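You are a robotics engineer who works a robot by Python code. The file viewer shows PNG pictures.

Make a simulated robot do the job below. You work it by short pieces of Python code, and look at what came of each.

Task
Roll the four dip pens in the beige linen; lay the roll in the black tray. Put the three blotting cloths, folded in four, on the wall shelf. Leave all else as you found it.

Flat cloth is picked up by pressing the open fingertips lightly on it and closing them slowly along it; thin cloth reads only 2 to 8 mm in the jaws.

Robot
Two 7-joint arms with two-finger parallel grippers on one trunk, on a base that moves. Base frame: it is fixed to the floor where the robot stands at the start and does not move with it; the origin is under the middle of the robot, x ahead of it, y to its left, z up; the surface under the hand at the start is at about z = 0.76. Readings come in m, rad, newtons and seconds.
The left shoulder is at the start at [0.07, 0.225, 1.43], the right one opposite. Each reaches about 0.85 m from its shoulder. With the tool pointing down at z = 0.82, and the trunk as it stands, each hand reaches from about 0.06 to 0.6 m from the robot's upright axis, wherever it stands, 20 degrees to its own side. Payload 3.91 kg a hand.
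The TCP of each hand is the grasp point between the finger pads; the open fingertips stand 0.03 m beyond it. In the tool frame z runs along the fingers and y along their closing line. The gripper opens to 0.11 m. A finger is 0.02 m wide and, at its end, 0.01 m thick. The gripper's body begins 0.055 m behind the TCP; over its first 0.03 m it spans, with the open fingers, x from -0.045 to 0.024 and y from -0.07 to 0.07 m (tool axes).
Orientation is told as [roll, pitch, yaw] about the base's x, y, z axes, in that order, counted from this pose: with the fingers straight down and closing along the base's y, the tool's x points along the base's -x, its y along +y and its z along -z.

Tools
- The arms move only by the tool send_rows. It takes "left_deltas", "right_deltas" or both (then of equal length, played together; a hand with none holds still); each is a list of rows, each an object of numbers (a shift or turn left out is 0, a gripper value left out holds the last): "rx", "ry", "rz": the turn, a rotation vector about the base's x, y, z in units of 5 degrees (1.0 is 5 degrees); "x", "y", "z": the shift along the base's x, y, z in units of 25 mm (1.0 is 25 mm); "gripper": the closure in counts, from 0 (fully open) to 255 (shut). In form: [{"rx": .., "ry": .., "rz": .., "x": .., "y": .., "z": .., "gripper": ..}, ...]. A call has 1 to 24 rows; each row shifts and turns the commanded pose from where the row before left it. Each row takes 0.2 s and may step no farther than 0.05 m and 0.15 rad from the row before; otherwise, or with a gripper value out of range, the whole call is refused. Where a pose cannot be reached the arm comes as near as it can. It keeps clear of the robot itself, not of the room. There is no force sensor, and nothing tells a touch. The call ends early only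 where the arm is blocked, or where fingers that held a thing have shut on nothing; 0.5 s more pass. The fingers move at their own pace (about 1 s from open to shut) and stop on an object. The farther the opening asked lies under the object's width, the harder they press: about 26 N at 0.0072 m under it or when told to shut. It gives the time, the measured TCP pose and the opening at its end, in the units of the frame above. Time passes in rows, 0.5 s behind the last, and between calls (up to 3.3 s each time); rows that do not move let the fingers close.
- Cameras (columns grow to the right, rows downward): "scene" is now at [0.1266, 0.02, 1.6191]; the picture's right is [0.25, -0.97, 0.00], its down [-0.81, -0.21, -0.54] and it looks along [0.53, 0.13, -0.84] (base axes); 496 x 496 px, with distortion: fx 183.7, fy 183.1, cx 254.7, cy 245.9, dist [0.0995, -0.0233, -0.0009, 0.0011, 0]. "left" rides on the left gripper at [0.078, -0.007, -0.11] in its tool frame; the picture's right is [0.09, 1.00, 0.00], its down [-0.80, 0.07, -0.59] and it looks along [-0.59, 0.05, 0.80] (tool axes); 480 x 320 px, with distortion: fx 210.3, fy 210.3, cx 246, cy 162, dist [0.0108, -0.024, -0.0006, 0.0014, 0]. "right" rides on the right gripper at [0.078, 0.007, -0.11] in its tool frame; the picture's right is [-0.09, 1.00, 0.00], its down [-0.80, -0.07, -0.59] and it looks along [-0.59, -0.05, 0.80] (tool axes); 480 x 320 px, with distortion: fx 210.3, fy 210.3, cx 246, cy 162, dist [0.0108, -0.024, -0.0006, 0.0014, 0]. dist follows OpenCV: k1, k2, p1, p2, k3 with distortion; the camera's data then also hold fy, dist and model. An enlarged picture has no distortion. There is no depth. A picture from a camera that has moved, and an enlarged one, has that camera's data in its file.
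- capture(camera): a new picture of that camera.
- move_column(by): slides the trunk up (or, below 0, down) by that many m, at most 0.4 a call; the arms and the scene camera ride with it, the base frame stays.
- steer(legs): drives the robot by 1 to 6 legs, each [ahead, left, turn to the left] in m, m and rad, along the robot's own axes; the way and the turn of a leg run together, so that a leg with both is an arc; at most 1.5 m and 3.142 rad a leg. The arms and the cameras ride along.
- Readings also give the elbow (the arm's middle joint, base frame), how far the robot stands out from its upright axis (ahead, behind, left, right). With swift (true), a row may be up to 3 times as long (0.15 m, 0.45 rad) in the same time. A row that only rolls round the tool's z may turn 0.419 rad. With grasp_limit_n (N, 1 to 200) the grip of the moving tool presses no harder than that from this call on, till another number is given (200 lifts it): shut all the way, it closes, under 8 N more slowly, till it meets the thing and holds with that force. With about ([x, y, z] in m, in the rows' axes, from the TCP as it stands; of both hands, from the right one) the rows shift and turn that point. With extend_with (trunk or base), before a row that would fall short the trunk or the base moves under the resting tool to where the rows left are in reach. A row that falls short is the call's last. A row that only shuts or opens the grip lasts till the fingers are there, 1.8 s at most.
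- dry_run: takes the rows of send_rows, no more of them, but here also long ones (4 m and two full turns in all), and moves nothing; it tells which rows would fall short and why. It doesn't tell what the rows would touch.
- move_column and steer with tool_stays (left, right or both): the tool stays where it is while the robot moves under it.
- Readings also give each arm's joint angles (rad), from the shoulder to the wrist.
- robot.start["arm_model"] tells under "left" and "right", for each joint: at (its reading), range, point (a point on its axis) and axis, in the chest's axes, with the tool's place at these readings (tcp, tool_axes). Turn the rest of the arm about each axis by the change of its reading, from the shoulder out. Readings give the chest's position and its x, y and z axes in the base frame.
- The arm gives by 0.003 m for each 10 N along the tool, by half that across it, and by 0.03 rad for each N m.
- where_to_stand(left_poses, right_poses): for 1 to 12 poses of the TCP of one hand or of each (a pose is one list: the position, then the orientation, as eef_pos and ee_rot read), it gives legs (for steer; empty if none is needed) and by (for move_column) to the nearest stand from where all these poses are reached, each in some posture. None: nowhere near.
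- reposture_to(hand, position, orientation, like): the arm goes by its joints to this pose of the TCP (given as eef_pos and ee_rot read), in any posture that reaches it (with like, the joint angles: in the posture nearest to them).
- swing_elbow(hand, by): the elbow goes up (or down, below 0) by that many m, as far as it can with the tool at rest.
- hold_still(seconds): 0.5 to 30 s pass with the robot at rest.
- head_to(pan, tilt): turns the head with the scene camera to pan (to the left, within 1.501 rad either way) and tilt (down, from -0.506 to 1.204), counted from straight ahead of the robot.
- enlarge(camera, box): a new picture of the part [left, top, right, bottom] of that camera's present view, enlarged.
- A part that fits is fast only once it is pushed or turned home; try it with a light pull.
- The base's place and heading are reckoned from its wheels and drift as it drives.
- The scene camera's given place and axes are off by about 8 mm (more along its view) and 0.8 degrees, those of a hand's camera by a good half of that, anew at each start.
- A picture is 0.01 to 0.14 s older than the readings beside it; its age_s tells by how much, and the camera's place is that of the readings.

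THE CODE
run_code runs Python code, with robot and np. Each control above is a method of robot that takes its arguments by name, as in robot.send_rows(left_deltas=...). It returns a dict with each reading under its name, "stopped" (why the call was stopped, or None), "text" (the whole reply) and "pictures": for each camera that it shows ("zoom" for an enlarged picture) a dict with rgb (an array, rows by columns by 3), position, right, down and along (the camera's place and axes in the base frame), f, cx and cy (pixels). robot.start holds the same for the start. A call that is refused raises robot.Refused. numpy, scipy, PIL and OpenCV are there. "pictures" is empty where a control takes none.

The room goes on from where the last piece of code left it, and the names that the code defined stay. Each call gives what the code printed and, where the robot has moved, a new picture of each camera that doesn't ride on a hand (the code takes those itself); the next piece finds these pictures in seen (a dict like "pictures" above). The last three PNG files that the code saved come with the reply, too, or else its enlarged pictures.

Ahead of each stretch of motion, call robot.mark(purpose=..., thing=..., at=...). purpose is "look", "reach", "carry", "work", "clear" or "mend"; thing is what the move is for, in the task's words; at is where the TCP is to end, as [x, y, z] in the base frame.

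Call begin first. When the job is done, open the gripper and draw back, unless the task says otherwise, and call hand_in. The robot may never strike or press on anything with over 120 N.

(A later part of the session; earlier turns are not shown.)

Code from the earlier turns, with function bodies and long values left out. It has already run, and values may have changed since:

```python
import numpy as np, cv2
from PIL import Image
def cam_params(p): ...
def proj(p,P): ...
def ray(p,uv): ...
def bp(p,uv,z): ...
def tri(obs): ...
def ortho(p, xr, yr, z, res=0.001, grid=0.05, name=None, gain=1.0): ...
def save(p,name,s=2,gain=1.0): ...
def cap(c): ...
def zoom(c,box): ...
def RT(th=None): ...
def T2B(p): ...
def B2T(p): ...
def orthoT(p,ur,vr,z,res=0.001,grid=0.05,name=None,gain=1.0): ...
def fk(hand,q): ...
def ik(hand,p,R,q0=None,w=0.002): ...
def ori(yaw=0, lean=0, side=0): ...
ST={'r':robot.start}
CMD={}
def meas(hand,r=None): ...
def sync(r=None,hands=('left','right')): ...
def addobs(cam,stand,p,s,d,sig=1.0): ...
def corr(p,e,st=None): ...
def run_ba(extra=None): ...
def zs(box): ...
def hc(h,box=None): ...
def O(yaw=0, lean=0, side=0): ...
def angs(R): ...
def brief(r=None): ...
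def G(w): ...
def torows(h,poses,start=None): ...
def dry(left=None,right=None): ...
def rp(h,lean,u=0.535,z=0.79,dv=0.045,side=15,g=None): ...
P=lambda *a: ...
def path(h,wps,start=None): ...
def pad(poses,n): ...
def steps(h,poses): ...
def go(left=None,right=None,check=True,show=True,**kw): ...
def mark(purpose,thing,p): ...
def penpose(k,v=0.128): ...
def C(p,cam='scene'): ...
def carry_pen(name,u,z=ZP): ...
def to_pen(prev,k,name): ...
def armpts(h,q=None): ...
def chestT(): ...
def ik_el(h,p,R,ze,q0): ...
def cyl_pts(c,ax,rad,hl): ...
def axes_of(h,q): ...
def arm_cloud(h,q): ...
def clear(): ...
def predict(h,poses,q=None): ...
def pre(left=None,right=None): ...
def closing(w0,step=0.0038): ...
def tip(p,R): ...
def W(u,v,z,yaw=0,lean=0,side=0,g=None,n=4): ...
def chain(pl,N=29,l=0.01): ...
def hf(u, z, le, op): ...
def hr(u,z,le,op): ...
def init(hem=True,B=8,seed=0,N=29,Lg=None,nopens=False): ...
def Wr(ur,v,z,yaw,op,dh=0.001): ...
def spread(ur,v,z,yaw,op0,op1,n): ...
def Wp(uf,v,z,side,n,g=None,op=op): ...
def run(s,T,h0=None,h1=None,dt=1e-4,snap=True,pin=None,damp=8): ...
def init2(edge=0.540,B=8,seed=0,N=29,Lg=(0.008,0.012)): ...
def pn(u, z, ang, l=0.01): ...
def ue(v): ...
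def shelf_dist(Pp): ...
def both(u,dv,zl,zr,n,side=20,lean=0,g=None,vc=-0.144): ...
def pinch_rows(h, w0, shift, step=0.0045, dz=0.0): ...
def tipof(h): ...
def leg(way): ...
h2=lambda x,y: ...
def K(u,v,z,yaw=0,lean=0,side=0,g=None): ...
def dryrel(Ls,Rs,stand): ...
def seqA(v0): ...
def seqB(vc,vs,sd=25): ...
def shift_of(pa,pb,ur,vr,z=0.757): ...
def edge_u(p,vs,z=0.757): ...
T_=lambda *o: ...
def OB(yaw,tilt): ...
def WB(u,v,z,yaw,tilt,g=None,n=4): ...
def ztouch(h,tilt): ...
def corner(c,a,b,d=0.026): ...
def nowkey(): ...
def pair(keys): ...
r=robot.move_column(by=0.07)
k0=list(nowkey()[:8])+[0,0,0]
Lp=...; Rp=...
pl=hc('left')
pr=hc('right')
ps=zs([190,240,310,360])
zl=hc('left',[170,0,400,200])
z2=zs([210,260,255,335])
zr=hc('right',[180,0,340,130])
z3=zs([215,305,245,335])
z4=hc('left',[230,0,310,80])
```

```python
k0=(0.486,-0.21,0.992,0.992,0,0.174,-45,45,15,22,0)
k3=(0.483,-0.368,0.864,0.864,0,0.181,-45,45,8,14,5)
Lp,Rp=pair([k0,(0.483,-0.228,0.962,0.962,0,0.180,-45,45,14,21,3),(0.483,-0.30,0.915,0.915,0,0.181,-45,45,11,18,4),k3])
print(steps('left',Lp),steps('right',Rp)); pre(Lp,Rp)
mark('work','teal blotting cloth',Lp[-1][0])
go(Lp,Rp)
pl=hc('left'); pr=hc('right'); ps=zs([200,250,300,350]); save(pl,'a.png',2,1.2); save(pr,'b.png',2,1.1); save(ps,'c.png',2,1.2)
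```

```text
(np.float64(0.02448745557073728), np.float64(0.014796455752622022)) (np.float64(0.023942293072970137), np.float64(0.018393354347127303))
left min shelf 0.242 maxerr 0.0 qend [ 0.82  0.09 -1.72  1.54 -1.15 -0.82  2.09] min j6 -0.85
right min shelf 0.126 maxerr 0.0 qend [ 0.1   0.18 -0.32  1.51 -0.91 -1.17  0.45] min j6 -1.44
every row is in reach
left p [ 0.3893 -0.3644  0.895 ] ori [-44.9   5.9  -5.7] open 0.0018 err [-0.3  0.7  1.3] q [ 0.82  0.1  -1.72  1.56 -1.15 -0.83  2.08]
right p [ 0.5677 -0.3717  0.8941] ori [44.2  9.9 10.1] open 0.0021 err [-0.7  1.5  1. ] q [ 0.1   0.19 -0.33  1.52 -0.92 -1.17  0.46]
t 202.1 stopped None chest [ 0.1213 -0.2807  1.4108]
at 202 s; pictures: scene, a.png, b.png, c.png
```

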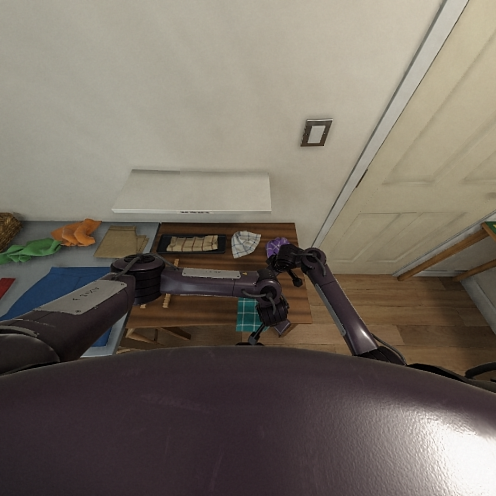

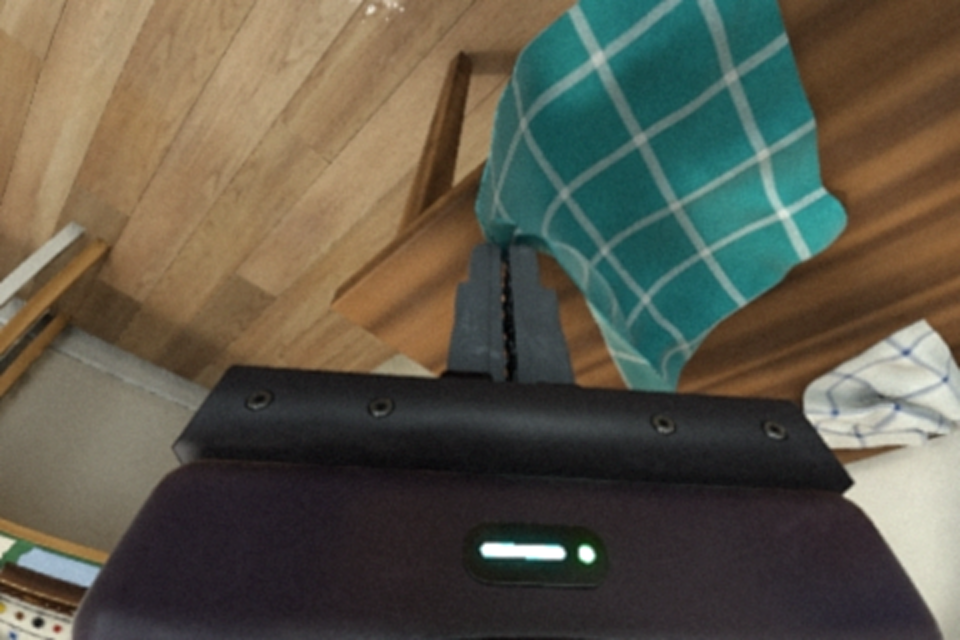

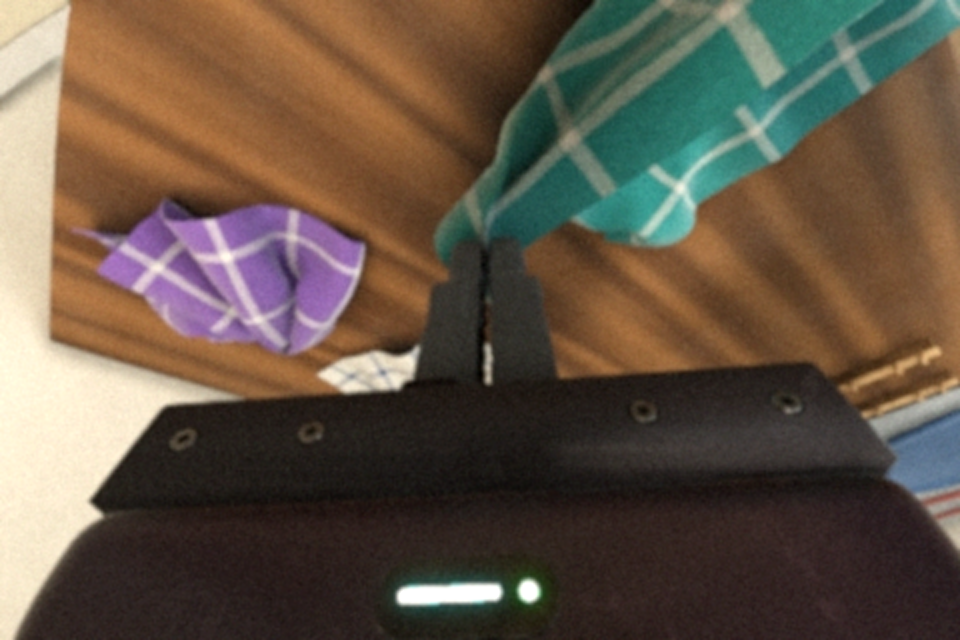

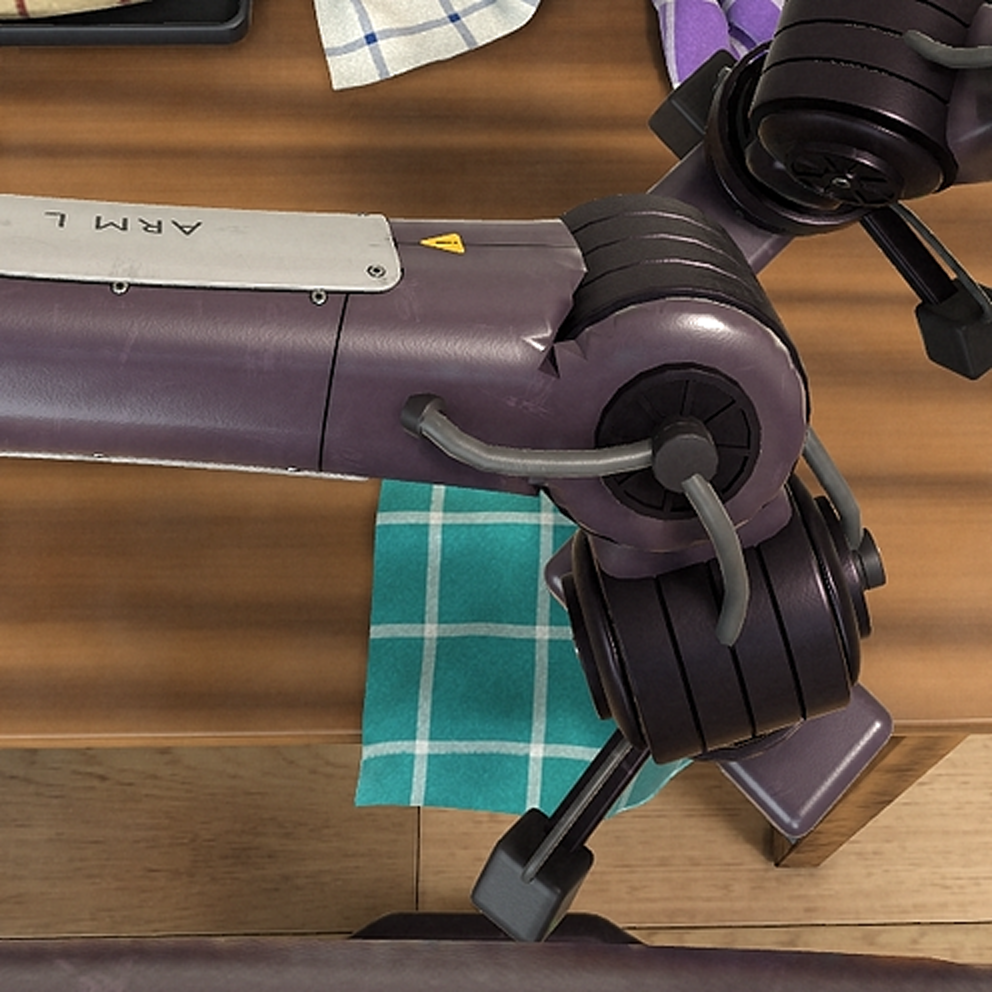

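```python
zl=hc('left',[350,50,470,150]); save(zl,'a.png',2,1.4)
zr=hc('right',[270,50,410,150]); save(zr,'b.png',2,1.2)
o1=ortho(pl,(0.34,0.64),(-0.40,-0.18),0.758,0.0005,0.02,None,1.3); o2=ortho(ps,(0.34,0.64),(-0.40,-0.18),0.758,0.0005,0.02,None,1.3); o3=ortho(pr,(0.34,0.64),(-0.40,-0.18),0.758,0.0005,0.02,None,1.1)
Image.fromarray(np.hstack([o1,o2,o3])).save('c.png')
print(bp(ps,[h2(355,805),h2(362,750),h2(370,632),h2(378,518),h2(418,805),h2(530,810),h2(424,748),h2(538,750)],0.758).round(4))
```

```text
[[ 0.3654 -0.2273  0.758 ]
 [ 0.3866 -0.2291  0.758 ]
 [ 0.4343 -0.23    0.758 ]
 [ 0.4835 -0.231   0.758 ]
 [ 0.3655 -0.2533  0.758 ]
 [ 0.3637 -0.2997  0.758 ]
 [ 0.3875 -0.255   0.758 ]
 [ 0.3869 -0.303   0.758 ]]
at 203 s; pictures: a.png, b.png, c.png
```

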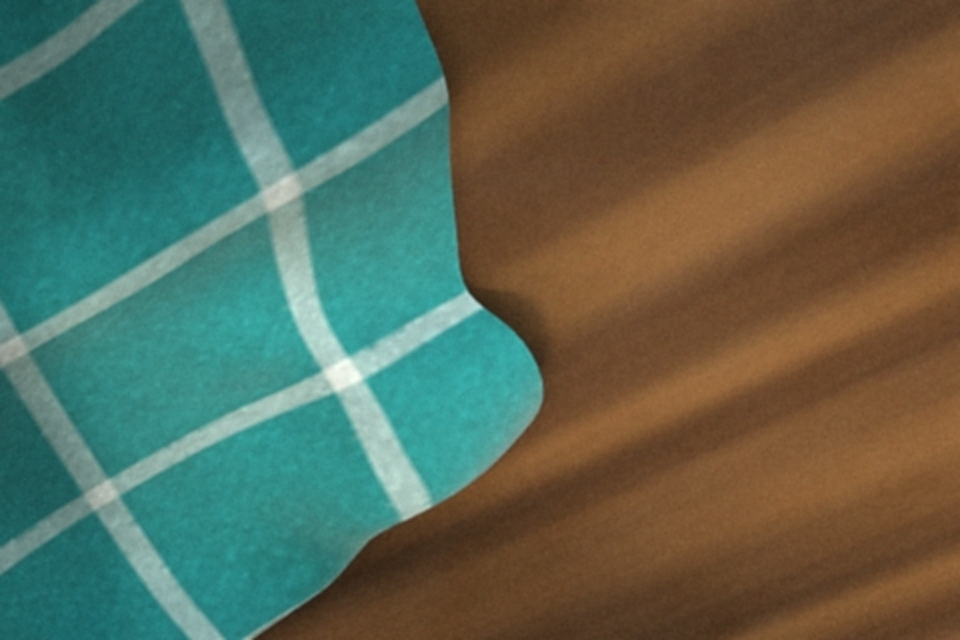

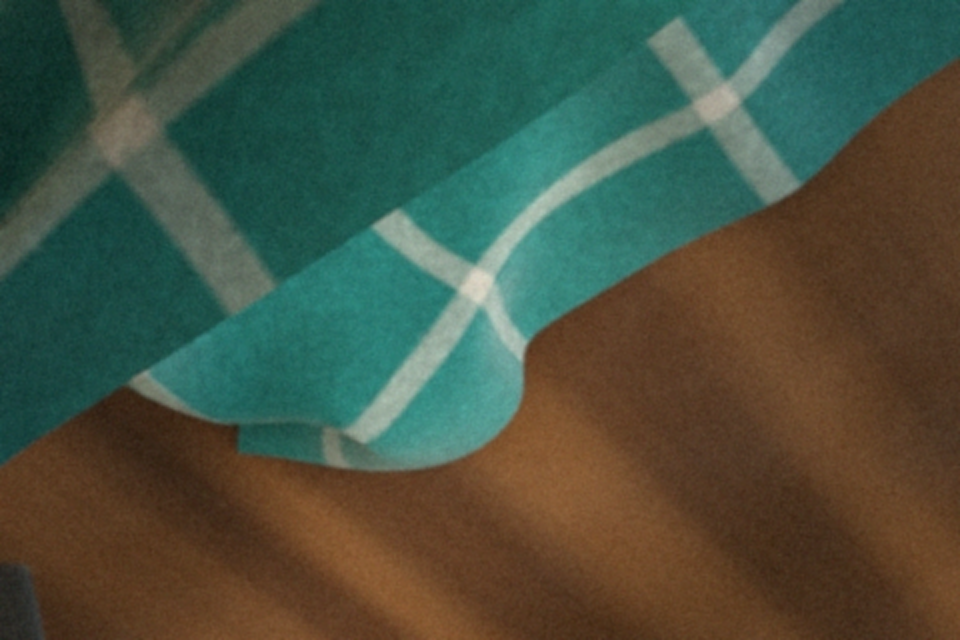

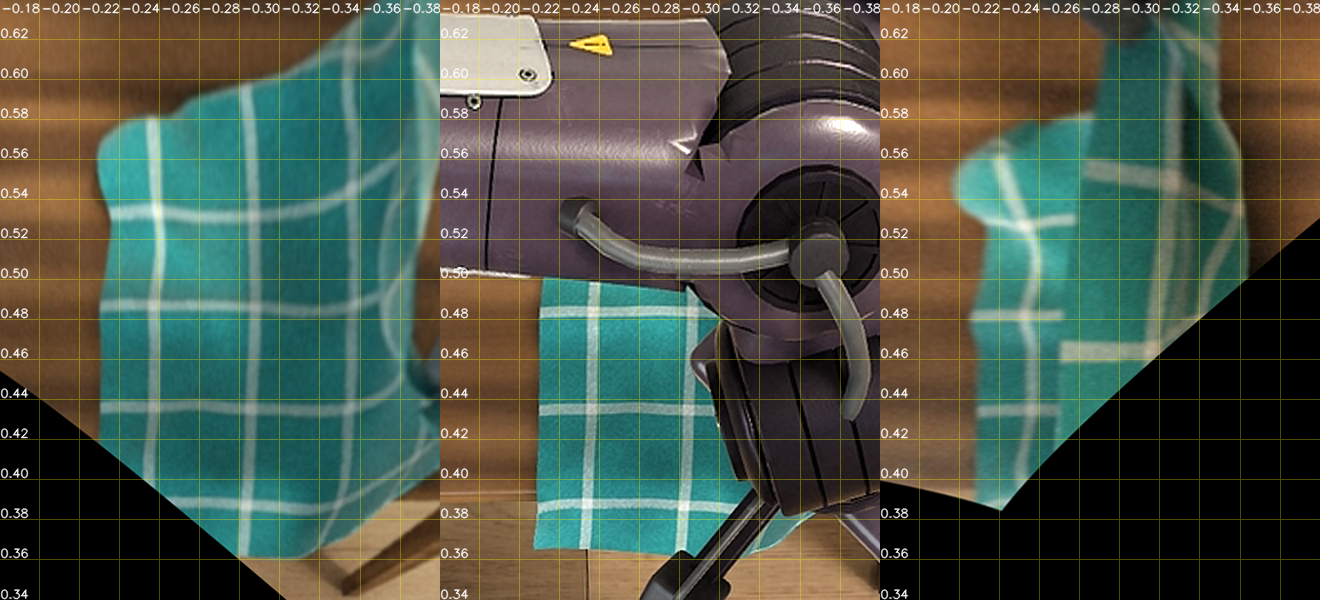

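```python
k4=(0.483,-0.432,0.864,0.864,0,0.181,-45,45,8,14,6)
Lp,Rp=pair([k3,k4])
pre(Lp,Rp)
mark('work','teal blotting cloth',Lp[-1][0])
go(Lp,Rp)
def look3(ur=(0.34,0.64),vr=(-0.46,-0.22),z=0.758,box=[205,250,305,350]):
    global pl,pr,ps
    pl=hc('left'); pr=hc('right'); ps=zs(box)
    Image.fromarray(np.hstack([ortho(p_,ur,vr,z,0.0005,0.02,None,g_) for p_,g_ in ((pl,1.3),(ps,1.3),(pr,1.1))])).save('c.png')
    save(pl,'a.png',2,1.2); save(pr,'b.png',2,1.1)
look3()
```

```text
left min shelf 0.24 maxerr 0.0 qend [ 0.8  -0.12 -1.7   1.32 -1.16 -0.81  2.06] min j6 -0.82
right min shelf 0.127 maxerr 0.0 qend [ 0.07  0.25 -0.18  1.53 -1.06 -1.12  0.45] min j6 -1.17
every row is in reach
left p [ 0.3888 -0.4288  0.8945] ori [-44.7   5.7  -5.5] open 0.0018 err [-0.8  0.3  0.8] q [ 0.8  -0.12 -1.7   1.33 -1.17 -0.81  2.08]
right p [ 0.5679 -0.4362  0.894 ] ori [44.2 10.  10.2] open 0.0021 err [-0.5  1.   0.9] q [ 0.06  0.24 -0.17  1.53 -1.06 -1.12  0.46]
t 204.1 stopped None chest [ 0.1213 -0.2819  1.4103]
at 204 s; pictures: scene, c.png, a.png, b.png
```

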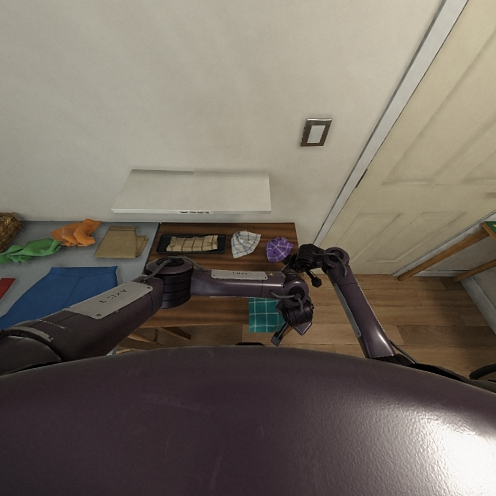

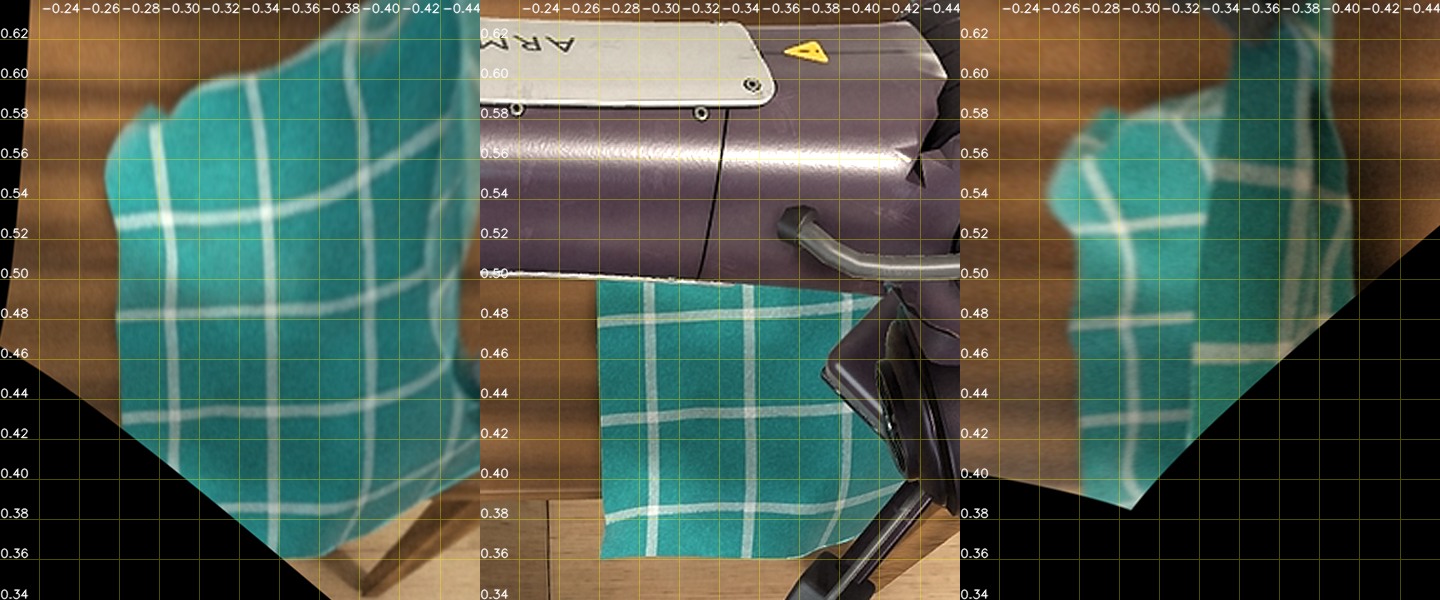

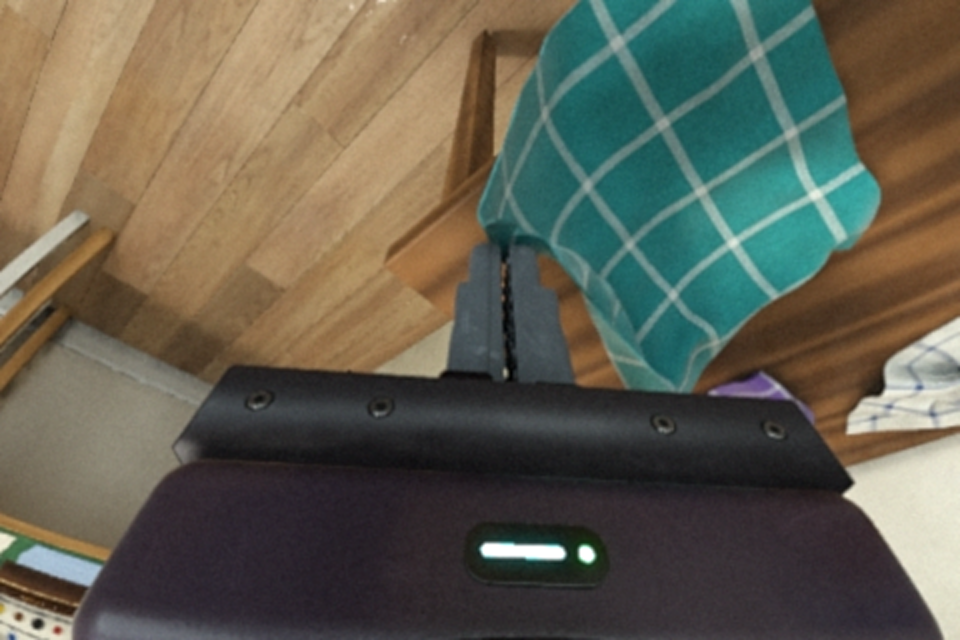

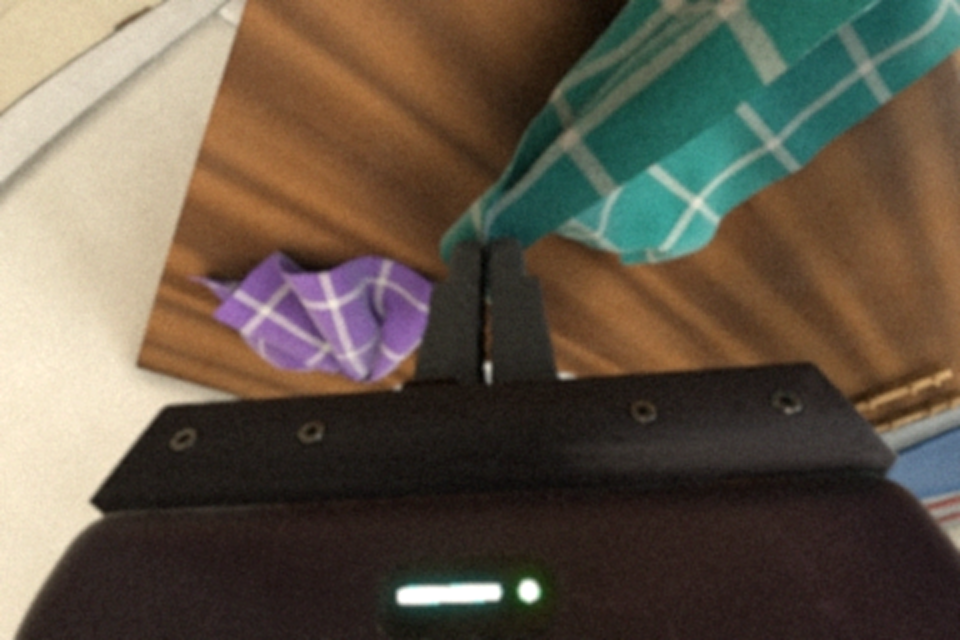

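```python
zl=hc('left',[375,70,455,150]); save(zl,'a.png',2,1.5)
zr=hc('right',[275,80,375,145]); save(zr,'b.png',2,1.2)
```

```text
at 204 s; pictures: a.png, b.png
```

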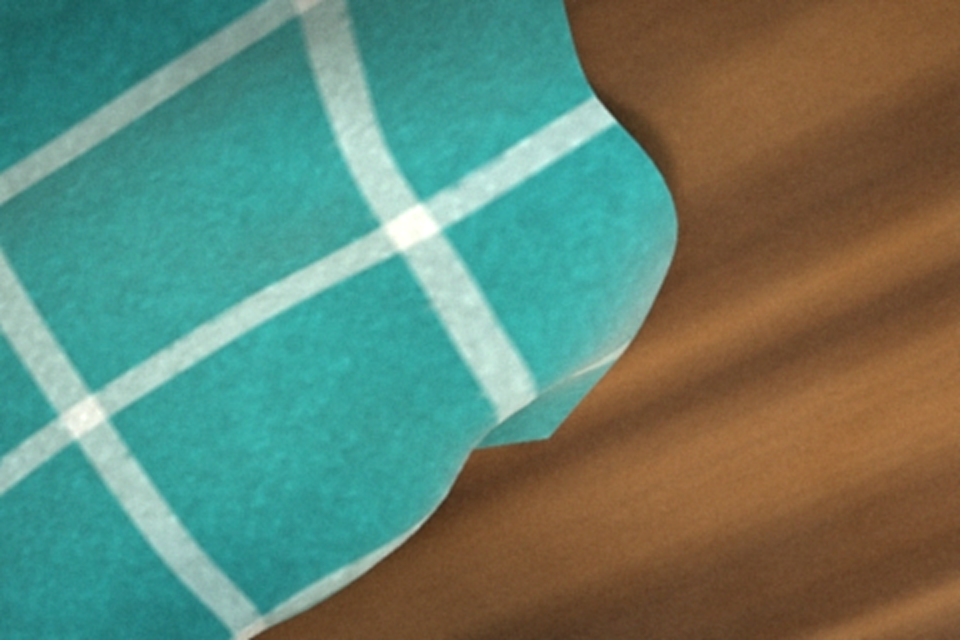

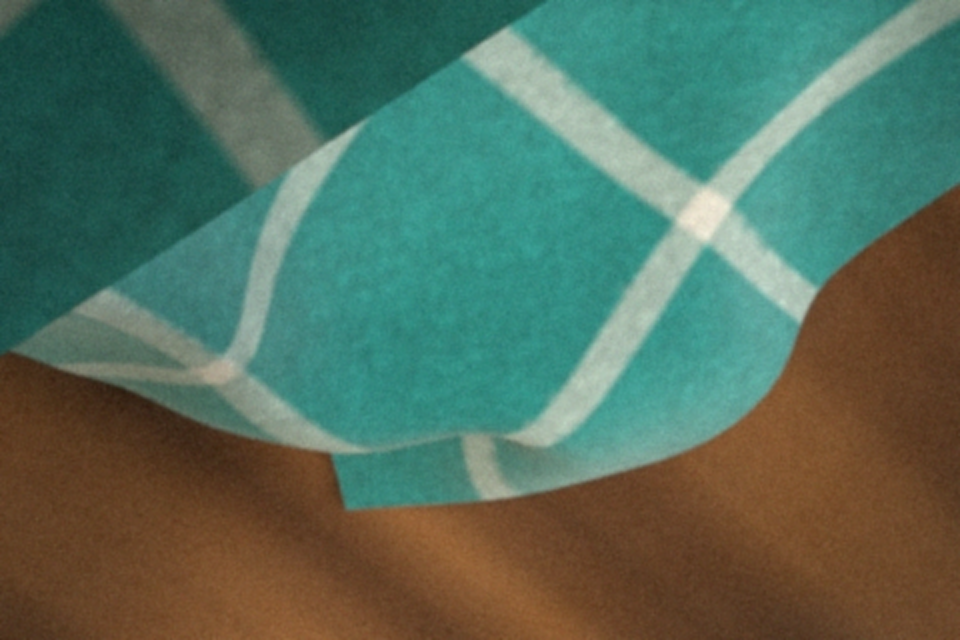

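```python
k5=(0.484,-0.300,0.768,0.774,0,0.183,-45,45,0,8,3)
Lp,Rp=pair([k4,(0.483,-0.385,0.852,0.852,0,0.181,-45,45,6,12,3),(0.484,-0.332,0.818,0.82,0,0.182,-45,45,3,10,3),k5])
pre(Lp,Rp)
mark('work','teal blotting cloth',Lp[-1][0])
go(Lp,Rp)
look3()
```

```text
left min shelf 0.222 maxerr 0.0 qend [ 0.77  0.15 -1.83  1.31 -0.95 -0.66  1.84] min j6 -0.8
right min shelf 0.114 maxerr 0.0 qend [ 0.31  0.08 -0.68  1.04 -0.55 -1.03  0.37] min j6 -1.17
every row is in reach
left p [ 0.3916 -0.2989  0.7993] ori [-44.9  -0.    0.2] open 0.0018 err [-0.9  1.1  1.3] q [ 0.75  0.15 -1.82  1.31 -0.96 -0.68  1.84]
right p [ 0.5721 -0.3025  0.8049] ori [44.7  5.7  5.7] open 0.0021 err [-0.4  0.4  1.2] q [ 0.3   0.08 -0.67  1.06 -0.55 -1.04  0.36]
t 206.9 stopped None chest [ 0.1215 -0.2799  1.4104]
at 207 s; pictures: scene, c.png, a.png, b.png
```

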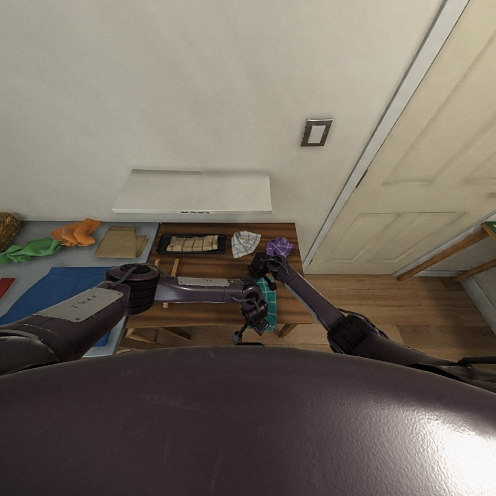

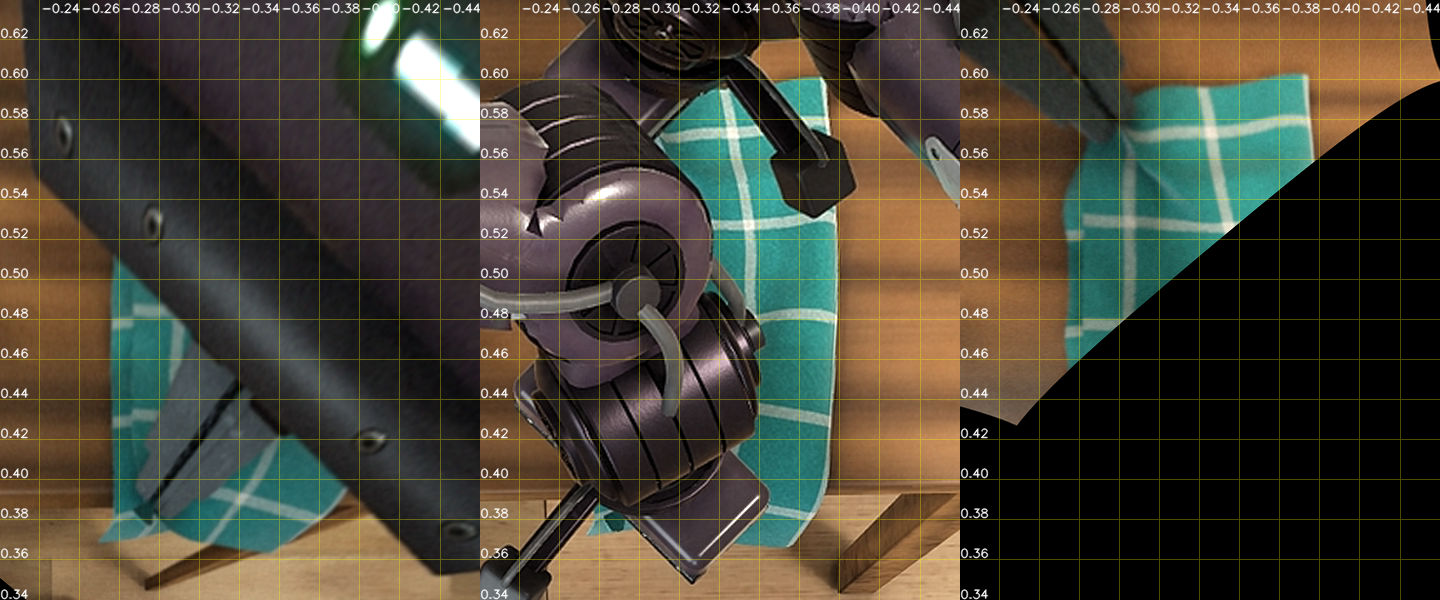

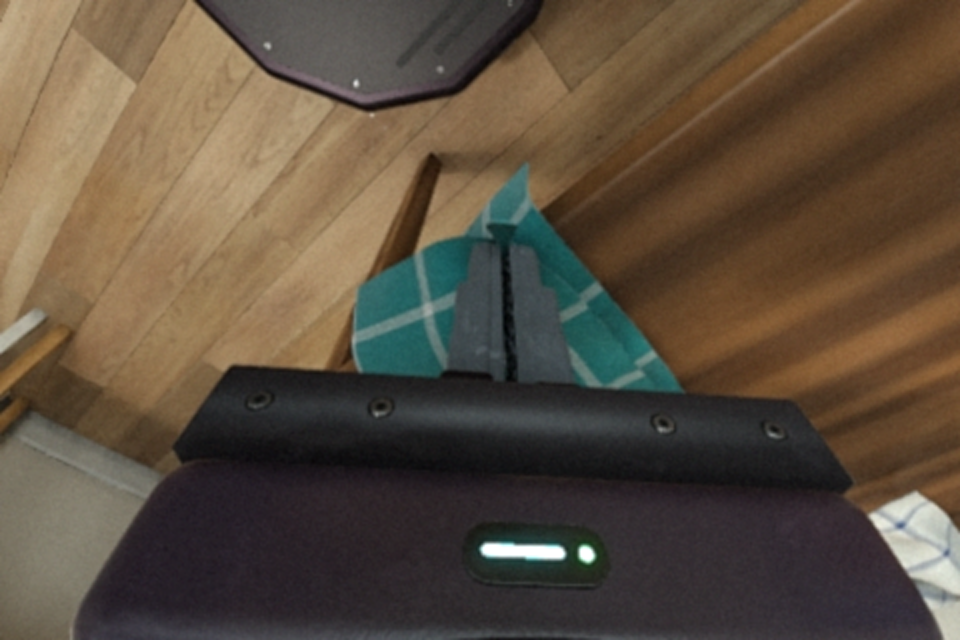

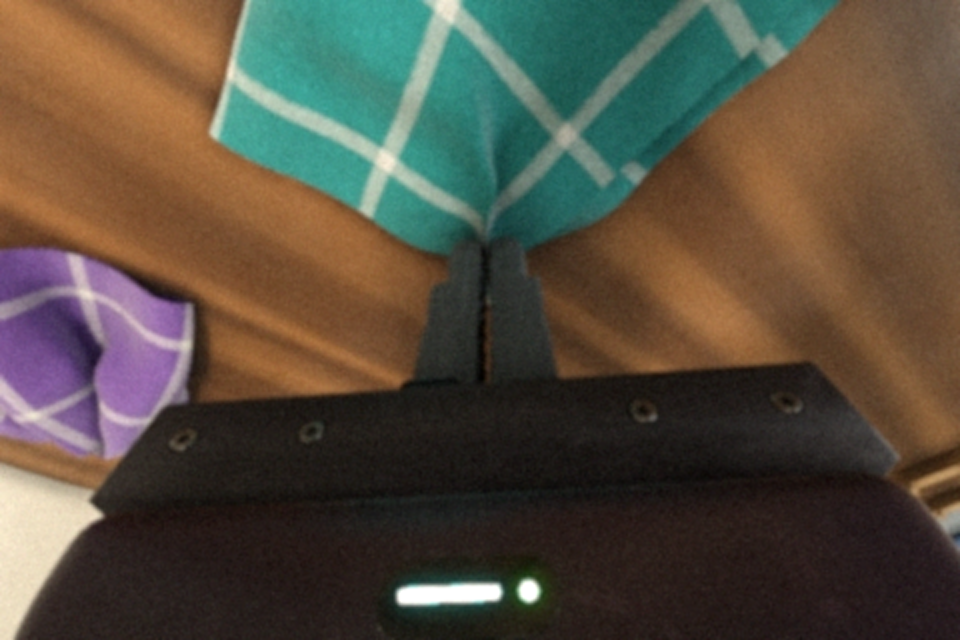

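```python
k6=(0.481,-0.294,0.767,0.773,0,0.183,-45,45,0,8,2)
Lr,Rr=pair([k5,k6])
def topre(vl,vr,sl,sr,start):
    tl_=start[0][0]+0.03*start[0][1][:,2]; tr_=start[1][0]+0.03*start[1][1][:,2]
    Lp=path('left',[(None,None,G(0.028),3),(start[0][0]+[0,0,0.028],None,None,2),W(0.345,vl+0.03,0.80,-68,40,-sl*0.7,G(0.04),6),W(0.343,vl+0.004,0.752,-90,78,-sl,None,8)],start=(start[0][0],start[0][1],255))
    Rp=path('right',[(None,None,G(0.028),3),(start[1][0]+[0,0,0.035],None,None,2),W(0.42,vr-0.03,0.835,68,40,sr*0.8,G(0.04),6),W(0.355,vr-0.015,0.795,84,66,sr,None,4),W(0.343,vr-0.004,0.752,90,78,sr,None,4)],start=(start[1][0],start[1][1],255))
    return Lp,Rp
for sl,sr in [(25,25),(32,18),(38,15)]:
    Lp,Rp=topre(-0.29,-0.383,sl,sr,(Lr[-1],Rr[-1]))
    print(sl,sr,steps('left',Lr+Lp),steps('right',Rr+Rp)); pre(Lr+Lp,Rr+Rp)
```

```text
25 25 (np.float64(0.01808447898140759), np.float64(0.20060901070810322)) (np.float64(0.04825723410933493), np.float64(0.18081526279176044))
left min shelf 0.221 maxerr 0.0119 qend [-0.1  -0.11 -2.54  0.06  1.35 -0.54  0.01] min j6 -1.09
right min shelf 0.112 maxerr 0.0 qend [-0.33  0.14 -0.91  0.57  0.94  0.97 -0.74] min j6 -1.15
left hand would fall short: row 19, 20, 21 (row 19: the arm can't take that pose from this posture; short by 0.004 m and 0.035 rad; another posture of the arm reaches the last pose; with extend_with the robot looks for a place from which the rows are in reach)
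32 18 (np.float64(0.018345999397079357), np.float64(0.21064576677041227)) (np.float64(0.04792971034970492), np.float64(0.17273968942864856))
left min shelf 0.221 maxerr 0.0111 qend [-0.08 -0.07 -2.54  0.06  1.36 -0.42  0.03] min j6 -1.05
right min shelf 0.112 maxerr 0.0 qend [-0.31  0.01 -0.84  0.43  1.08  0.97 -0.66] min j6 -1.15
every row is in reach
38 15 (np.float64(0.018559700742491782), np.float64(0.220337420468441)) (np.float64(0.0477789785041663), np.float64(0.16991486921216725))
left min shelf 0.221 maxerr 0.011 qend [-0.06 -0.04 -2.54  0.06  1.37 -0.31  0.06] min j6 -0.98
right min shelf 0.112 maxerr 0.0 qend [-0.31 -0.03 -0.78  0.39  1.1   0.99 -0.66] min j6 -1.15
every row is in reach
at 207 s; pictures: scene
```

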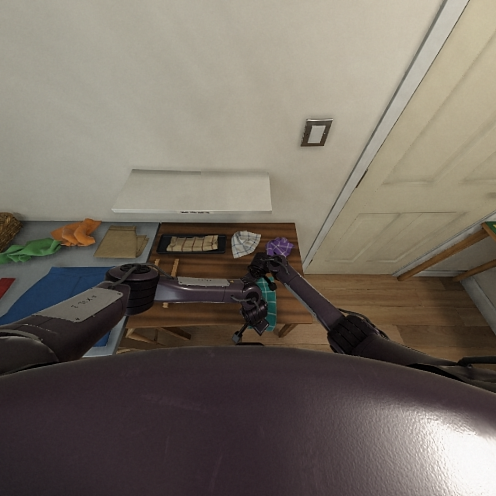

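```python
def KK(u,vc,z,lean,sl,sr,D=0.093):
    return K(u,vc+D/2,z,-90,lean,-sl),K(u,vc-D/2,z,90,lean,sr)
def test_seq(vc,vs,sl,sr,stand):
    c=B2T(ST['r']['chest position']); d=np.array(stand)-c
    Ls=[K(0.3895,-0.294,0.80,-45),K(0.345,vc+0.077,0.83,-68,40,-sl*0.7)]; Rs=[K(0.572,-0.294,0.81,45),K(0.42,vc-0.077,0.85,68,40,sr*0.8)]
    for a in [KK(0.343,vc,0.752,78,sl,sr),KK(0.386,vc,0.757,78,sl,sr),KK(0.43,vc,0.87,60,sl,sr),KK(0.50,vc,1.02,50,25,25),KK(0.58,vs,1.2,50,22,22),KK(0.70,vs,1.30,50,22,22),KK(0.80,vs,1.27,50,22,22),KK(0.88,vs,1.20,50,22,22),KK(0.765,vs,1.10,65,22,22)]:
        Ls.append((a[0][0]-d,a[0][1],None)); Rs.append((a[1][0]-d,a[1][1],None))
    print(dry(Ls,Rs)[:700])
    for h,ps_ in (('left',Ls),('right',Rs)):
        dense=path(h,[(p,R,None,4) for p,R,g in ps_]); o=predict(h,dense); print(np.array([x[0] for x in o])[3::4].round(2))
test_seq(-0.336,-0.28,30,20,(0.1215,-0.28,1.34))
```

```text
right hand would fall short: row 7, 8 (row 7: joint 4 at its end (1 is at the shoulder); short by 0.2 m and 0.052 rad; another posture of the arm reaches the last pose; with extend_with the robot looks for a place from which the rows are in reach)
[[ 0.78  0.2  -1.78  1.44 -1.06 -0.71  1.92]
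 [ 0.64  0.38 -2.54  1.7   1.17 -0.88  0.14]
 [-0.01  0.22 -1.99  0.86  1.44  0.04 -0.58]
 [ 0.08  0.26 -1.98  0.95  1.37  0.01 -0.58]
 [ 0.41  0.66 -2.01  1.89  1.1  -0.41 -0.8 ]
 [ 0.66  0.82 -1.72  2.38  0.68 -1.02 -0.65]
 [ 1.28  0.82 -1.    2.45 -1.44 -0.66  1.22]
 [ 1.51  0.69 -0.97  1.95 -1.38 -0.44  0.91]
 [ 1.47  0.6  -1.06  1.58 -1.14 -0.45  0.56]
 [ 1.41  0.48 -1.16  1.25 -0.87 -0.37  0.28]
 [ 1.08  0.82 -1.41  1.86 -0.12 -0.66 -0.  ]]
[[ 0.33 -0.01 -0.57  1.06 -0.65 -1.29  0.4 ]
 [-0.25  0.9  -1.11  1.92  0.49 -0.44 -0.31]
 [-0.37  0.42 -1.26  1.1   1.17  0.51 -0.77]
 [-0.3   0.46 -1.26  1.18  1.1   0.44 -0.8 ]
 [-0.25  0.91 -1.27  2.03  0.86 -0.19 -0.98]
 [ 1.49  1.2  -2.54  2.48  0.55 -0.69 -0.22]
 [ 1.29  0.8  -1.01  2.44 -1.44 -0.66  1.22]
 [ 1.52  0.68 -0.97  1.94 -1.38 -0.45  0.91]
 [ 1.48  0.58 -1.06  1.58 -1.13 -0.45  0.55]
 [ 1.41  0.46 -1.17  1.24 -0.87 -0.37  0.27]
 [ 1.08  0.8  -1.42  1.85 -0.12 -0.66 -0.  ]]
at 207 s; pictures: scene
```

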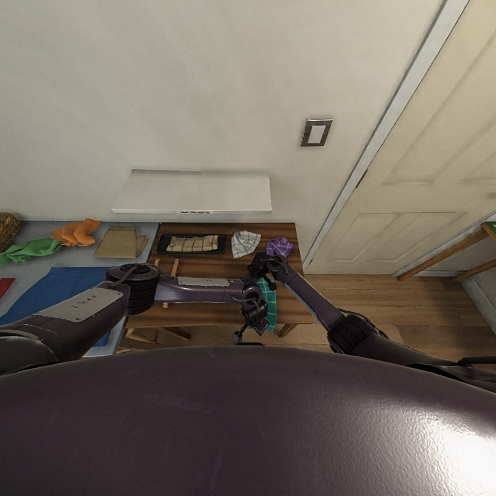

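```python
mark('work','teal blotting cloth',Lr[-1][0])
go(Lr,Rr,show=False)
def topre(vl,vr,sl,sr,dz=0.07):
    Lp=path('left',[(None,None,G(0.028),3),(CMD['left'][0]+[0,0,0.03],None,None,2),W(0.355,vl+0.02,0.815,-68,38,-sl*0.6,G(0.04),8),W(0.343,vl+0.008,0.752+dz,-90,78,-sl,None,8)])
    Rp=path('right',[(None,None,G(0.028),3),(CMD['right'][0]+[0,0,0.035],None,None,2),W(0.44,vr-0.01,0.84,68,38,sr*0.8,G(0.04),8),W(0.343,vr-0.008,0.752+dz,90,78,sr,None,8)])
    return Lp,Rp
Lp,Rp=topre(-0.29,-0.383,30,20)
print(steps('left',Lp),steps('right',Rp)); pre(Lp,Rp)
mark('reach','teal blotting cloth',Lp[-1][0])
go(Lp,Rp)
look3()
save(ps,'a.png',2,1.2)
```

```text
(np.float64(0.015724117381965996), np.float64(0.1558843445241719)) (np.float64(0.031128235933349225), np.float64(0.14877823403513674))
left min shelf 0.221 maxerr 0.0 qend [-0.02  0.24 -1.98  0.86  1.44  0.06 -0.57] min j6 -1.12
right min shelf 0.112 maxerr 0.0 qend [-0.32  0.44 -1.37  1.07  1.26  0.44 -0.7 ] min j6 -1.16
every row is in reach
Traceback (most recent call last):
  File "code117", line 10, in <module>
    go(Lp,Rp)
    ~~^^^^^^^
  File "code13", line 27, in go
    assert a<=0.0499 and b<=0.1499 or kw.get('swift'),(h,a,b)
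           ^^^^^^^^^^^^^^^^^^^^^^^^^^^^^^^^^^^^^^^^^^
AssertionError: ('left', np.float64(0.015724117381965996), np.float64(0.1558843445241719))
at 208 s; pictures: scene
```

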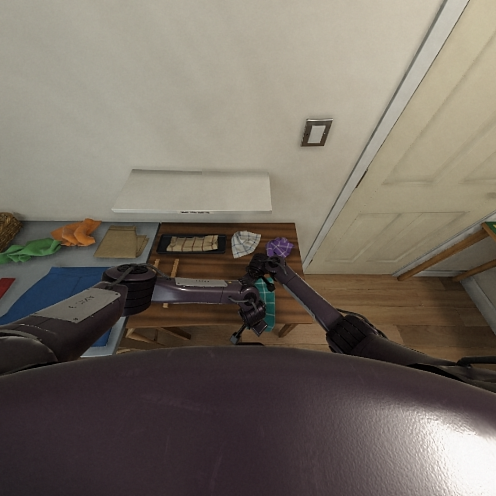

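```python
def topre(vl,vr,sl,sr,dz=0.07):
    Lp=path('left',[(None,None,G(0.028),3),(CMD['left'][0]+[0,0,0.03],None,None,2),W(0.355,vl+0.02,0.815,-68,38,-sl*0.6,G(0.04),8),W(0.343,vl+0.008,0.752+dz,-90,78,-sl,None,9)])
    Rp=path('right',[(None,None,G(0.028),3),(CMD['right'][0]+[0,0,0.035],None,None,2),W(0.44,vr-0.01,0.84,68,38,sr*0.8,G(0.04),8),W(0.343,vr-0.008,0.752+dz,90,78,sr,None,9)])
    return Lp,Rp
Lp,Rp=topre(-0.29,-0.383,30,20)
print(steps('left',Lp),steps('right',Rp))
mark('reach','teal blotting cloth',Lp[-1][0])
go(Lp,Rp)
look3()
save(ps,'a.png',2,1.2)
```

```text
(np.float64(0.015724117381965996), np.float64(0.14557223432991873)) (np.float64(0.03126094448080076), np.float64(0.1325948210791227))
left p [ 0.3166 -0.2664  0.829 ] ori [-89.7  78.  -29.9] open 0.0398 err [-1.   0.6  1.6] q [ 0.    0.23 -2.02  0.86  1.45  0.02 -0.56]
right p [ 0.3154 -0.401   0.8286] ori [89.9 78.2 20.1] open 0.0403 err [-0.   0.3  0.7] q [-0.31  0.44 -1.38  1.06  1.26  0.44 -0.69]
t 213.8 stopped None chest [ 0.1174 -0.2802  1.4108]
at 214 s; pictures: scene, c.png, b.png, a.png
```

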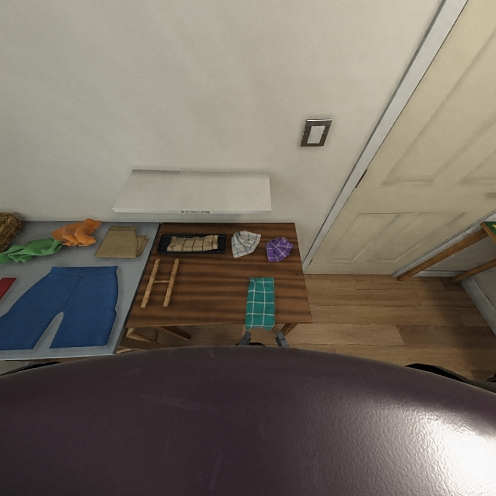

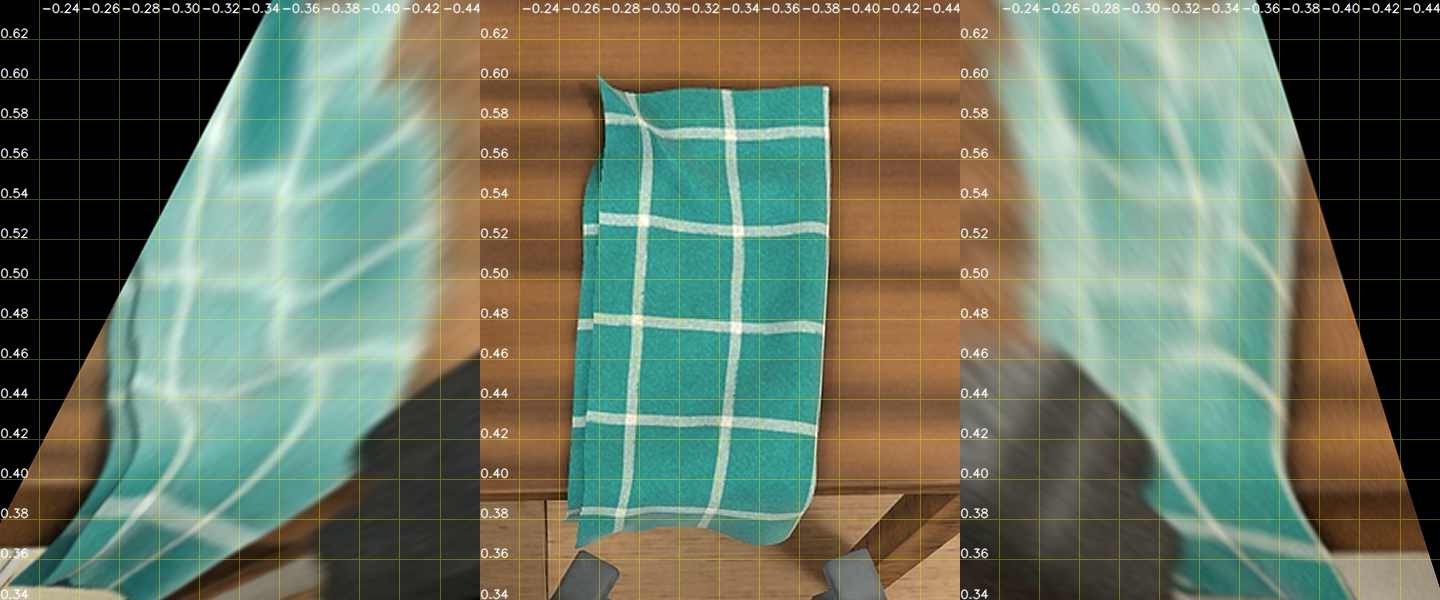

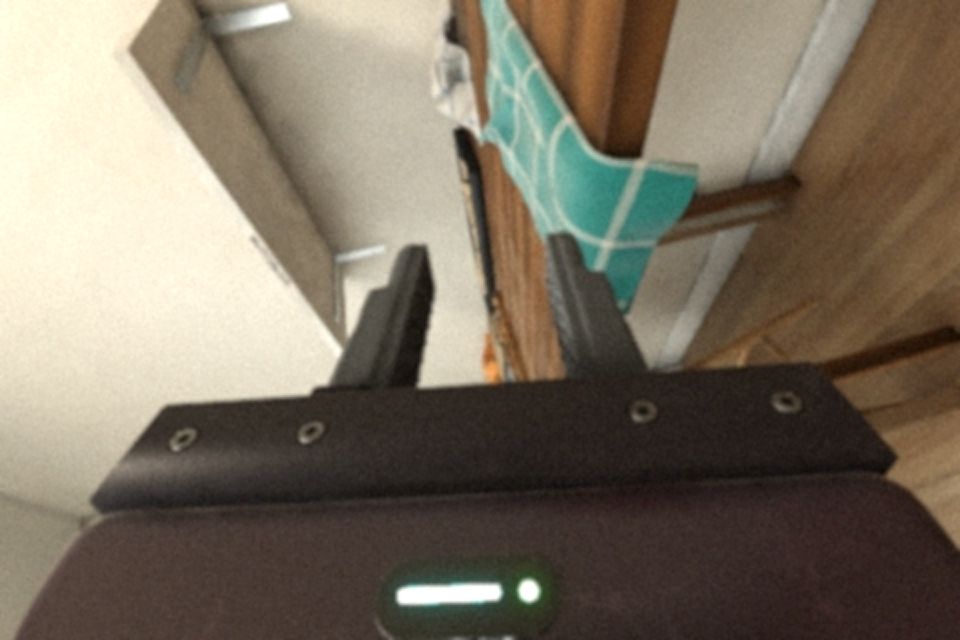

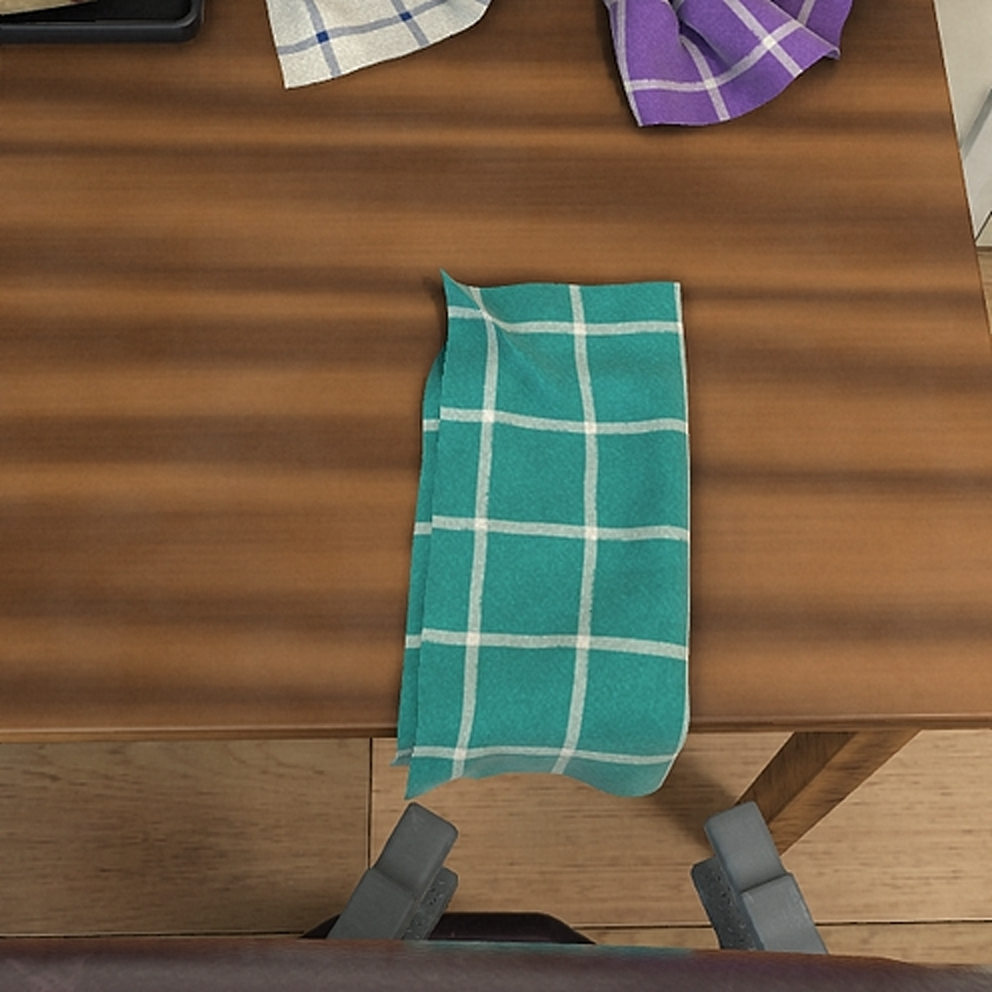

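```python
save(pl,'a.png',2,1.3)
zl=hc('left',[100,60,280,200]); save(zl,'b.png',2,1.5)
print('crease corner',T_((pr,(697,168)),(ps,(662,790))), T_((pr,(697,168)),(ps,(672,770))))
print('line1 at crease',T_((pr,(643,160)),(ps,(683,752))))
print('edge line2',T_((pr,(660,242)),(ps,(560,772))),'cross',T_((pr,(606,243)),(ps,(570,752))))
```

```text
crease corner (array([ 0.3764, -0.38  ,  0.7195]), [0.0013586021929222107, 0.001358602192922229]) (array([ 0.381 , -0.3818,  0.7193]), [0.0031983847593200494, 0.0031983847593199982])
line1 at crease (array([ 0.3862, -0.3858,  0.7424]), [0.0010852502737441067, 0.0010852502737442235])
edge line2 (array([ 0.381 , -0.334 ,  0.7231]), [0.0009946849539664367, 0.0009946849539665282]) cross (array([ 0.3851, -0.3374,  0.7521]), [9.503568358134352e-05, 9.503568358132612e-05])
at 214 s; pictures: a.png, b.png
```

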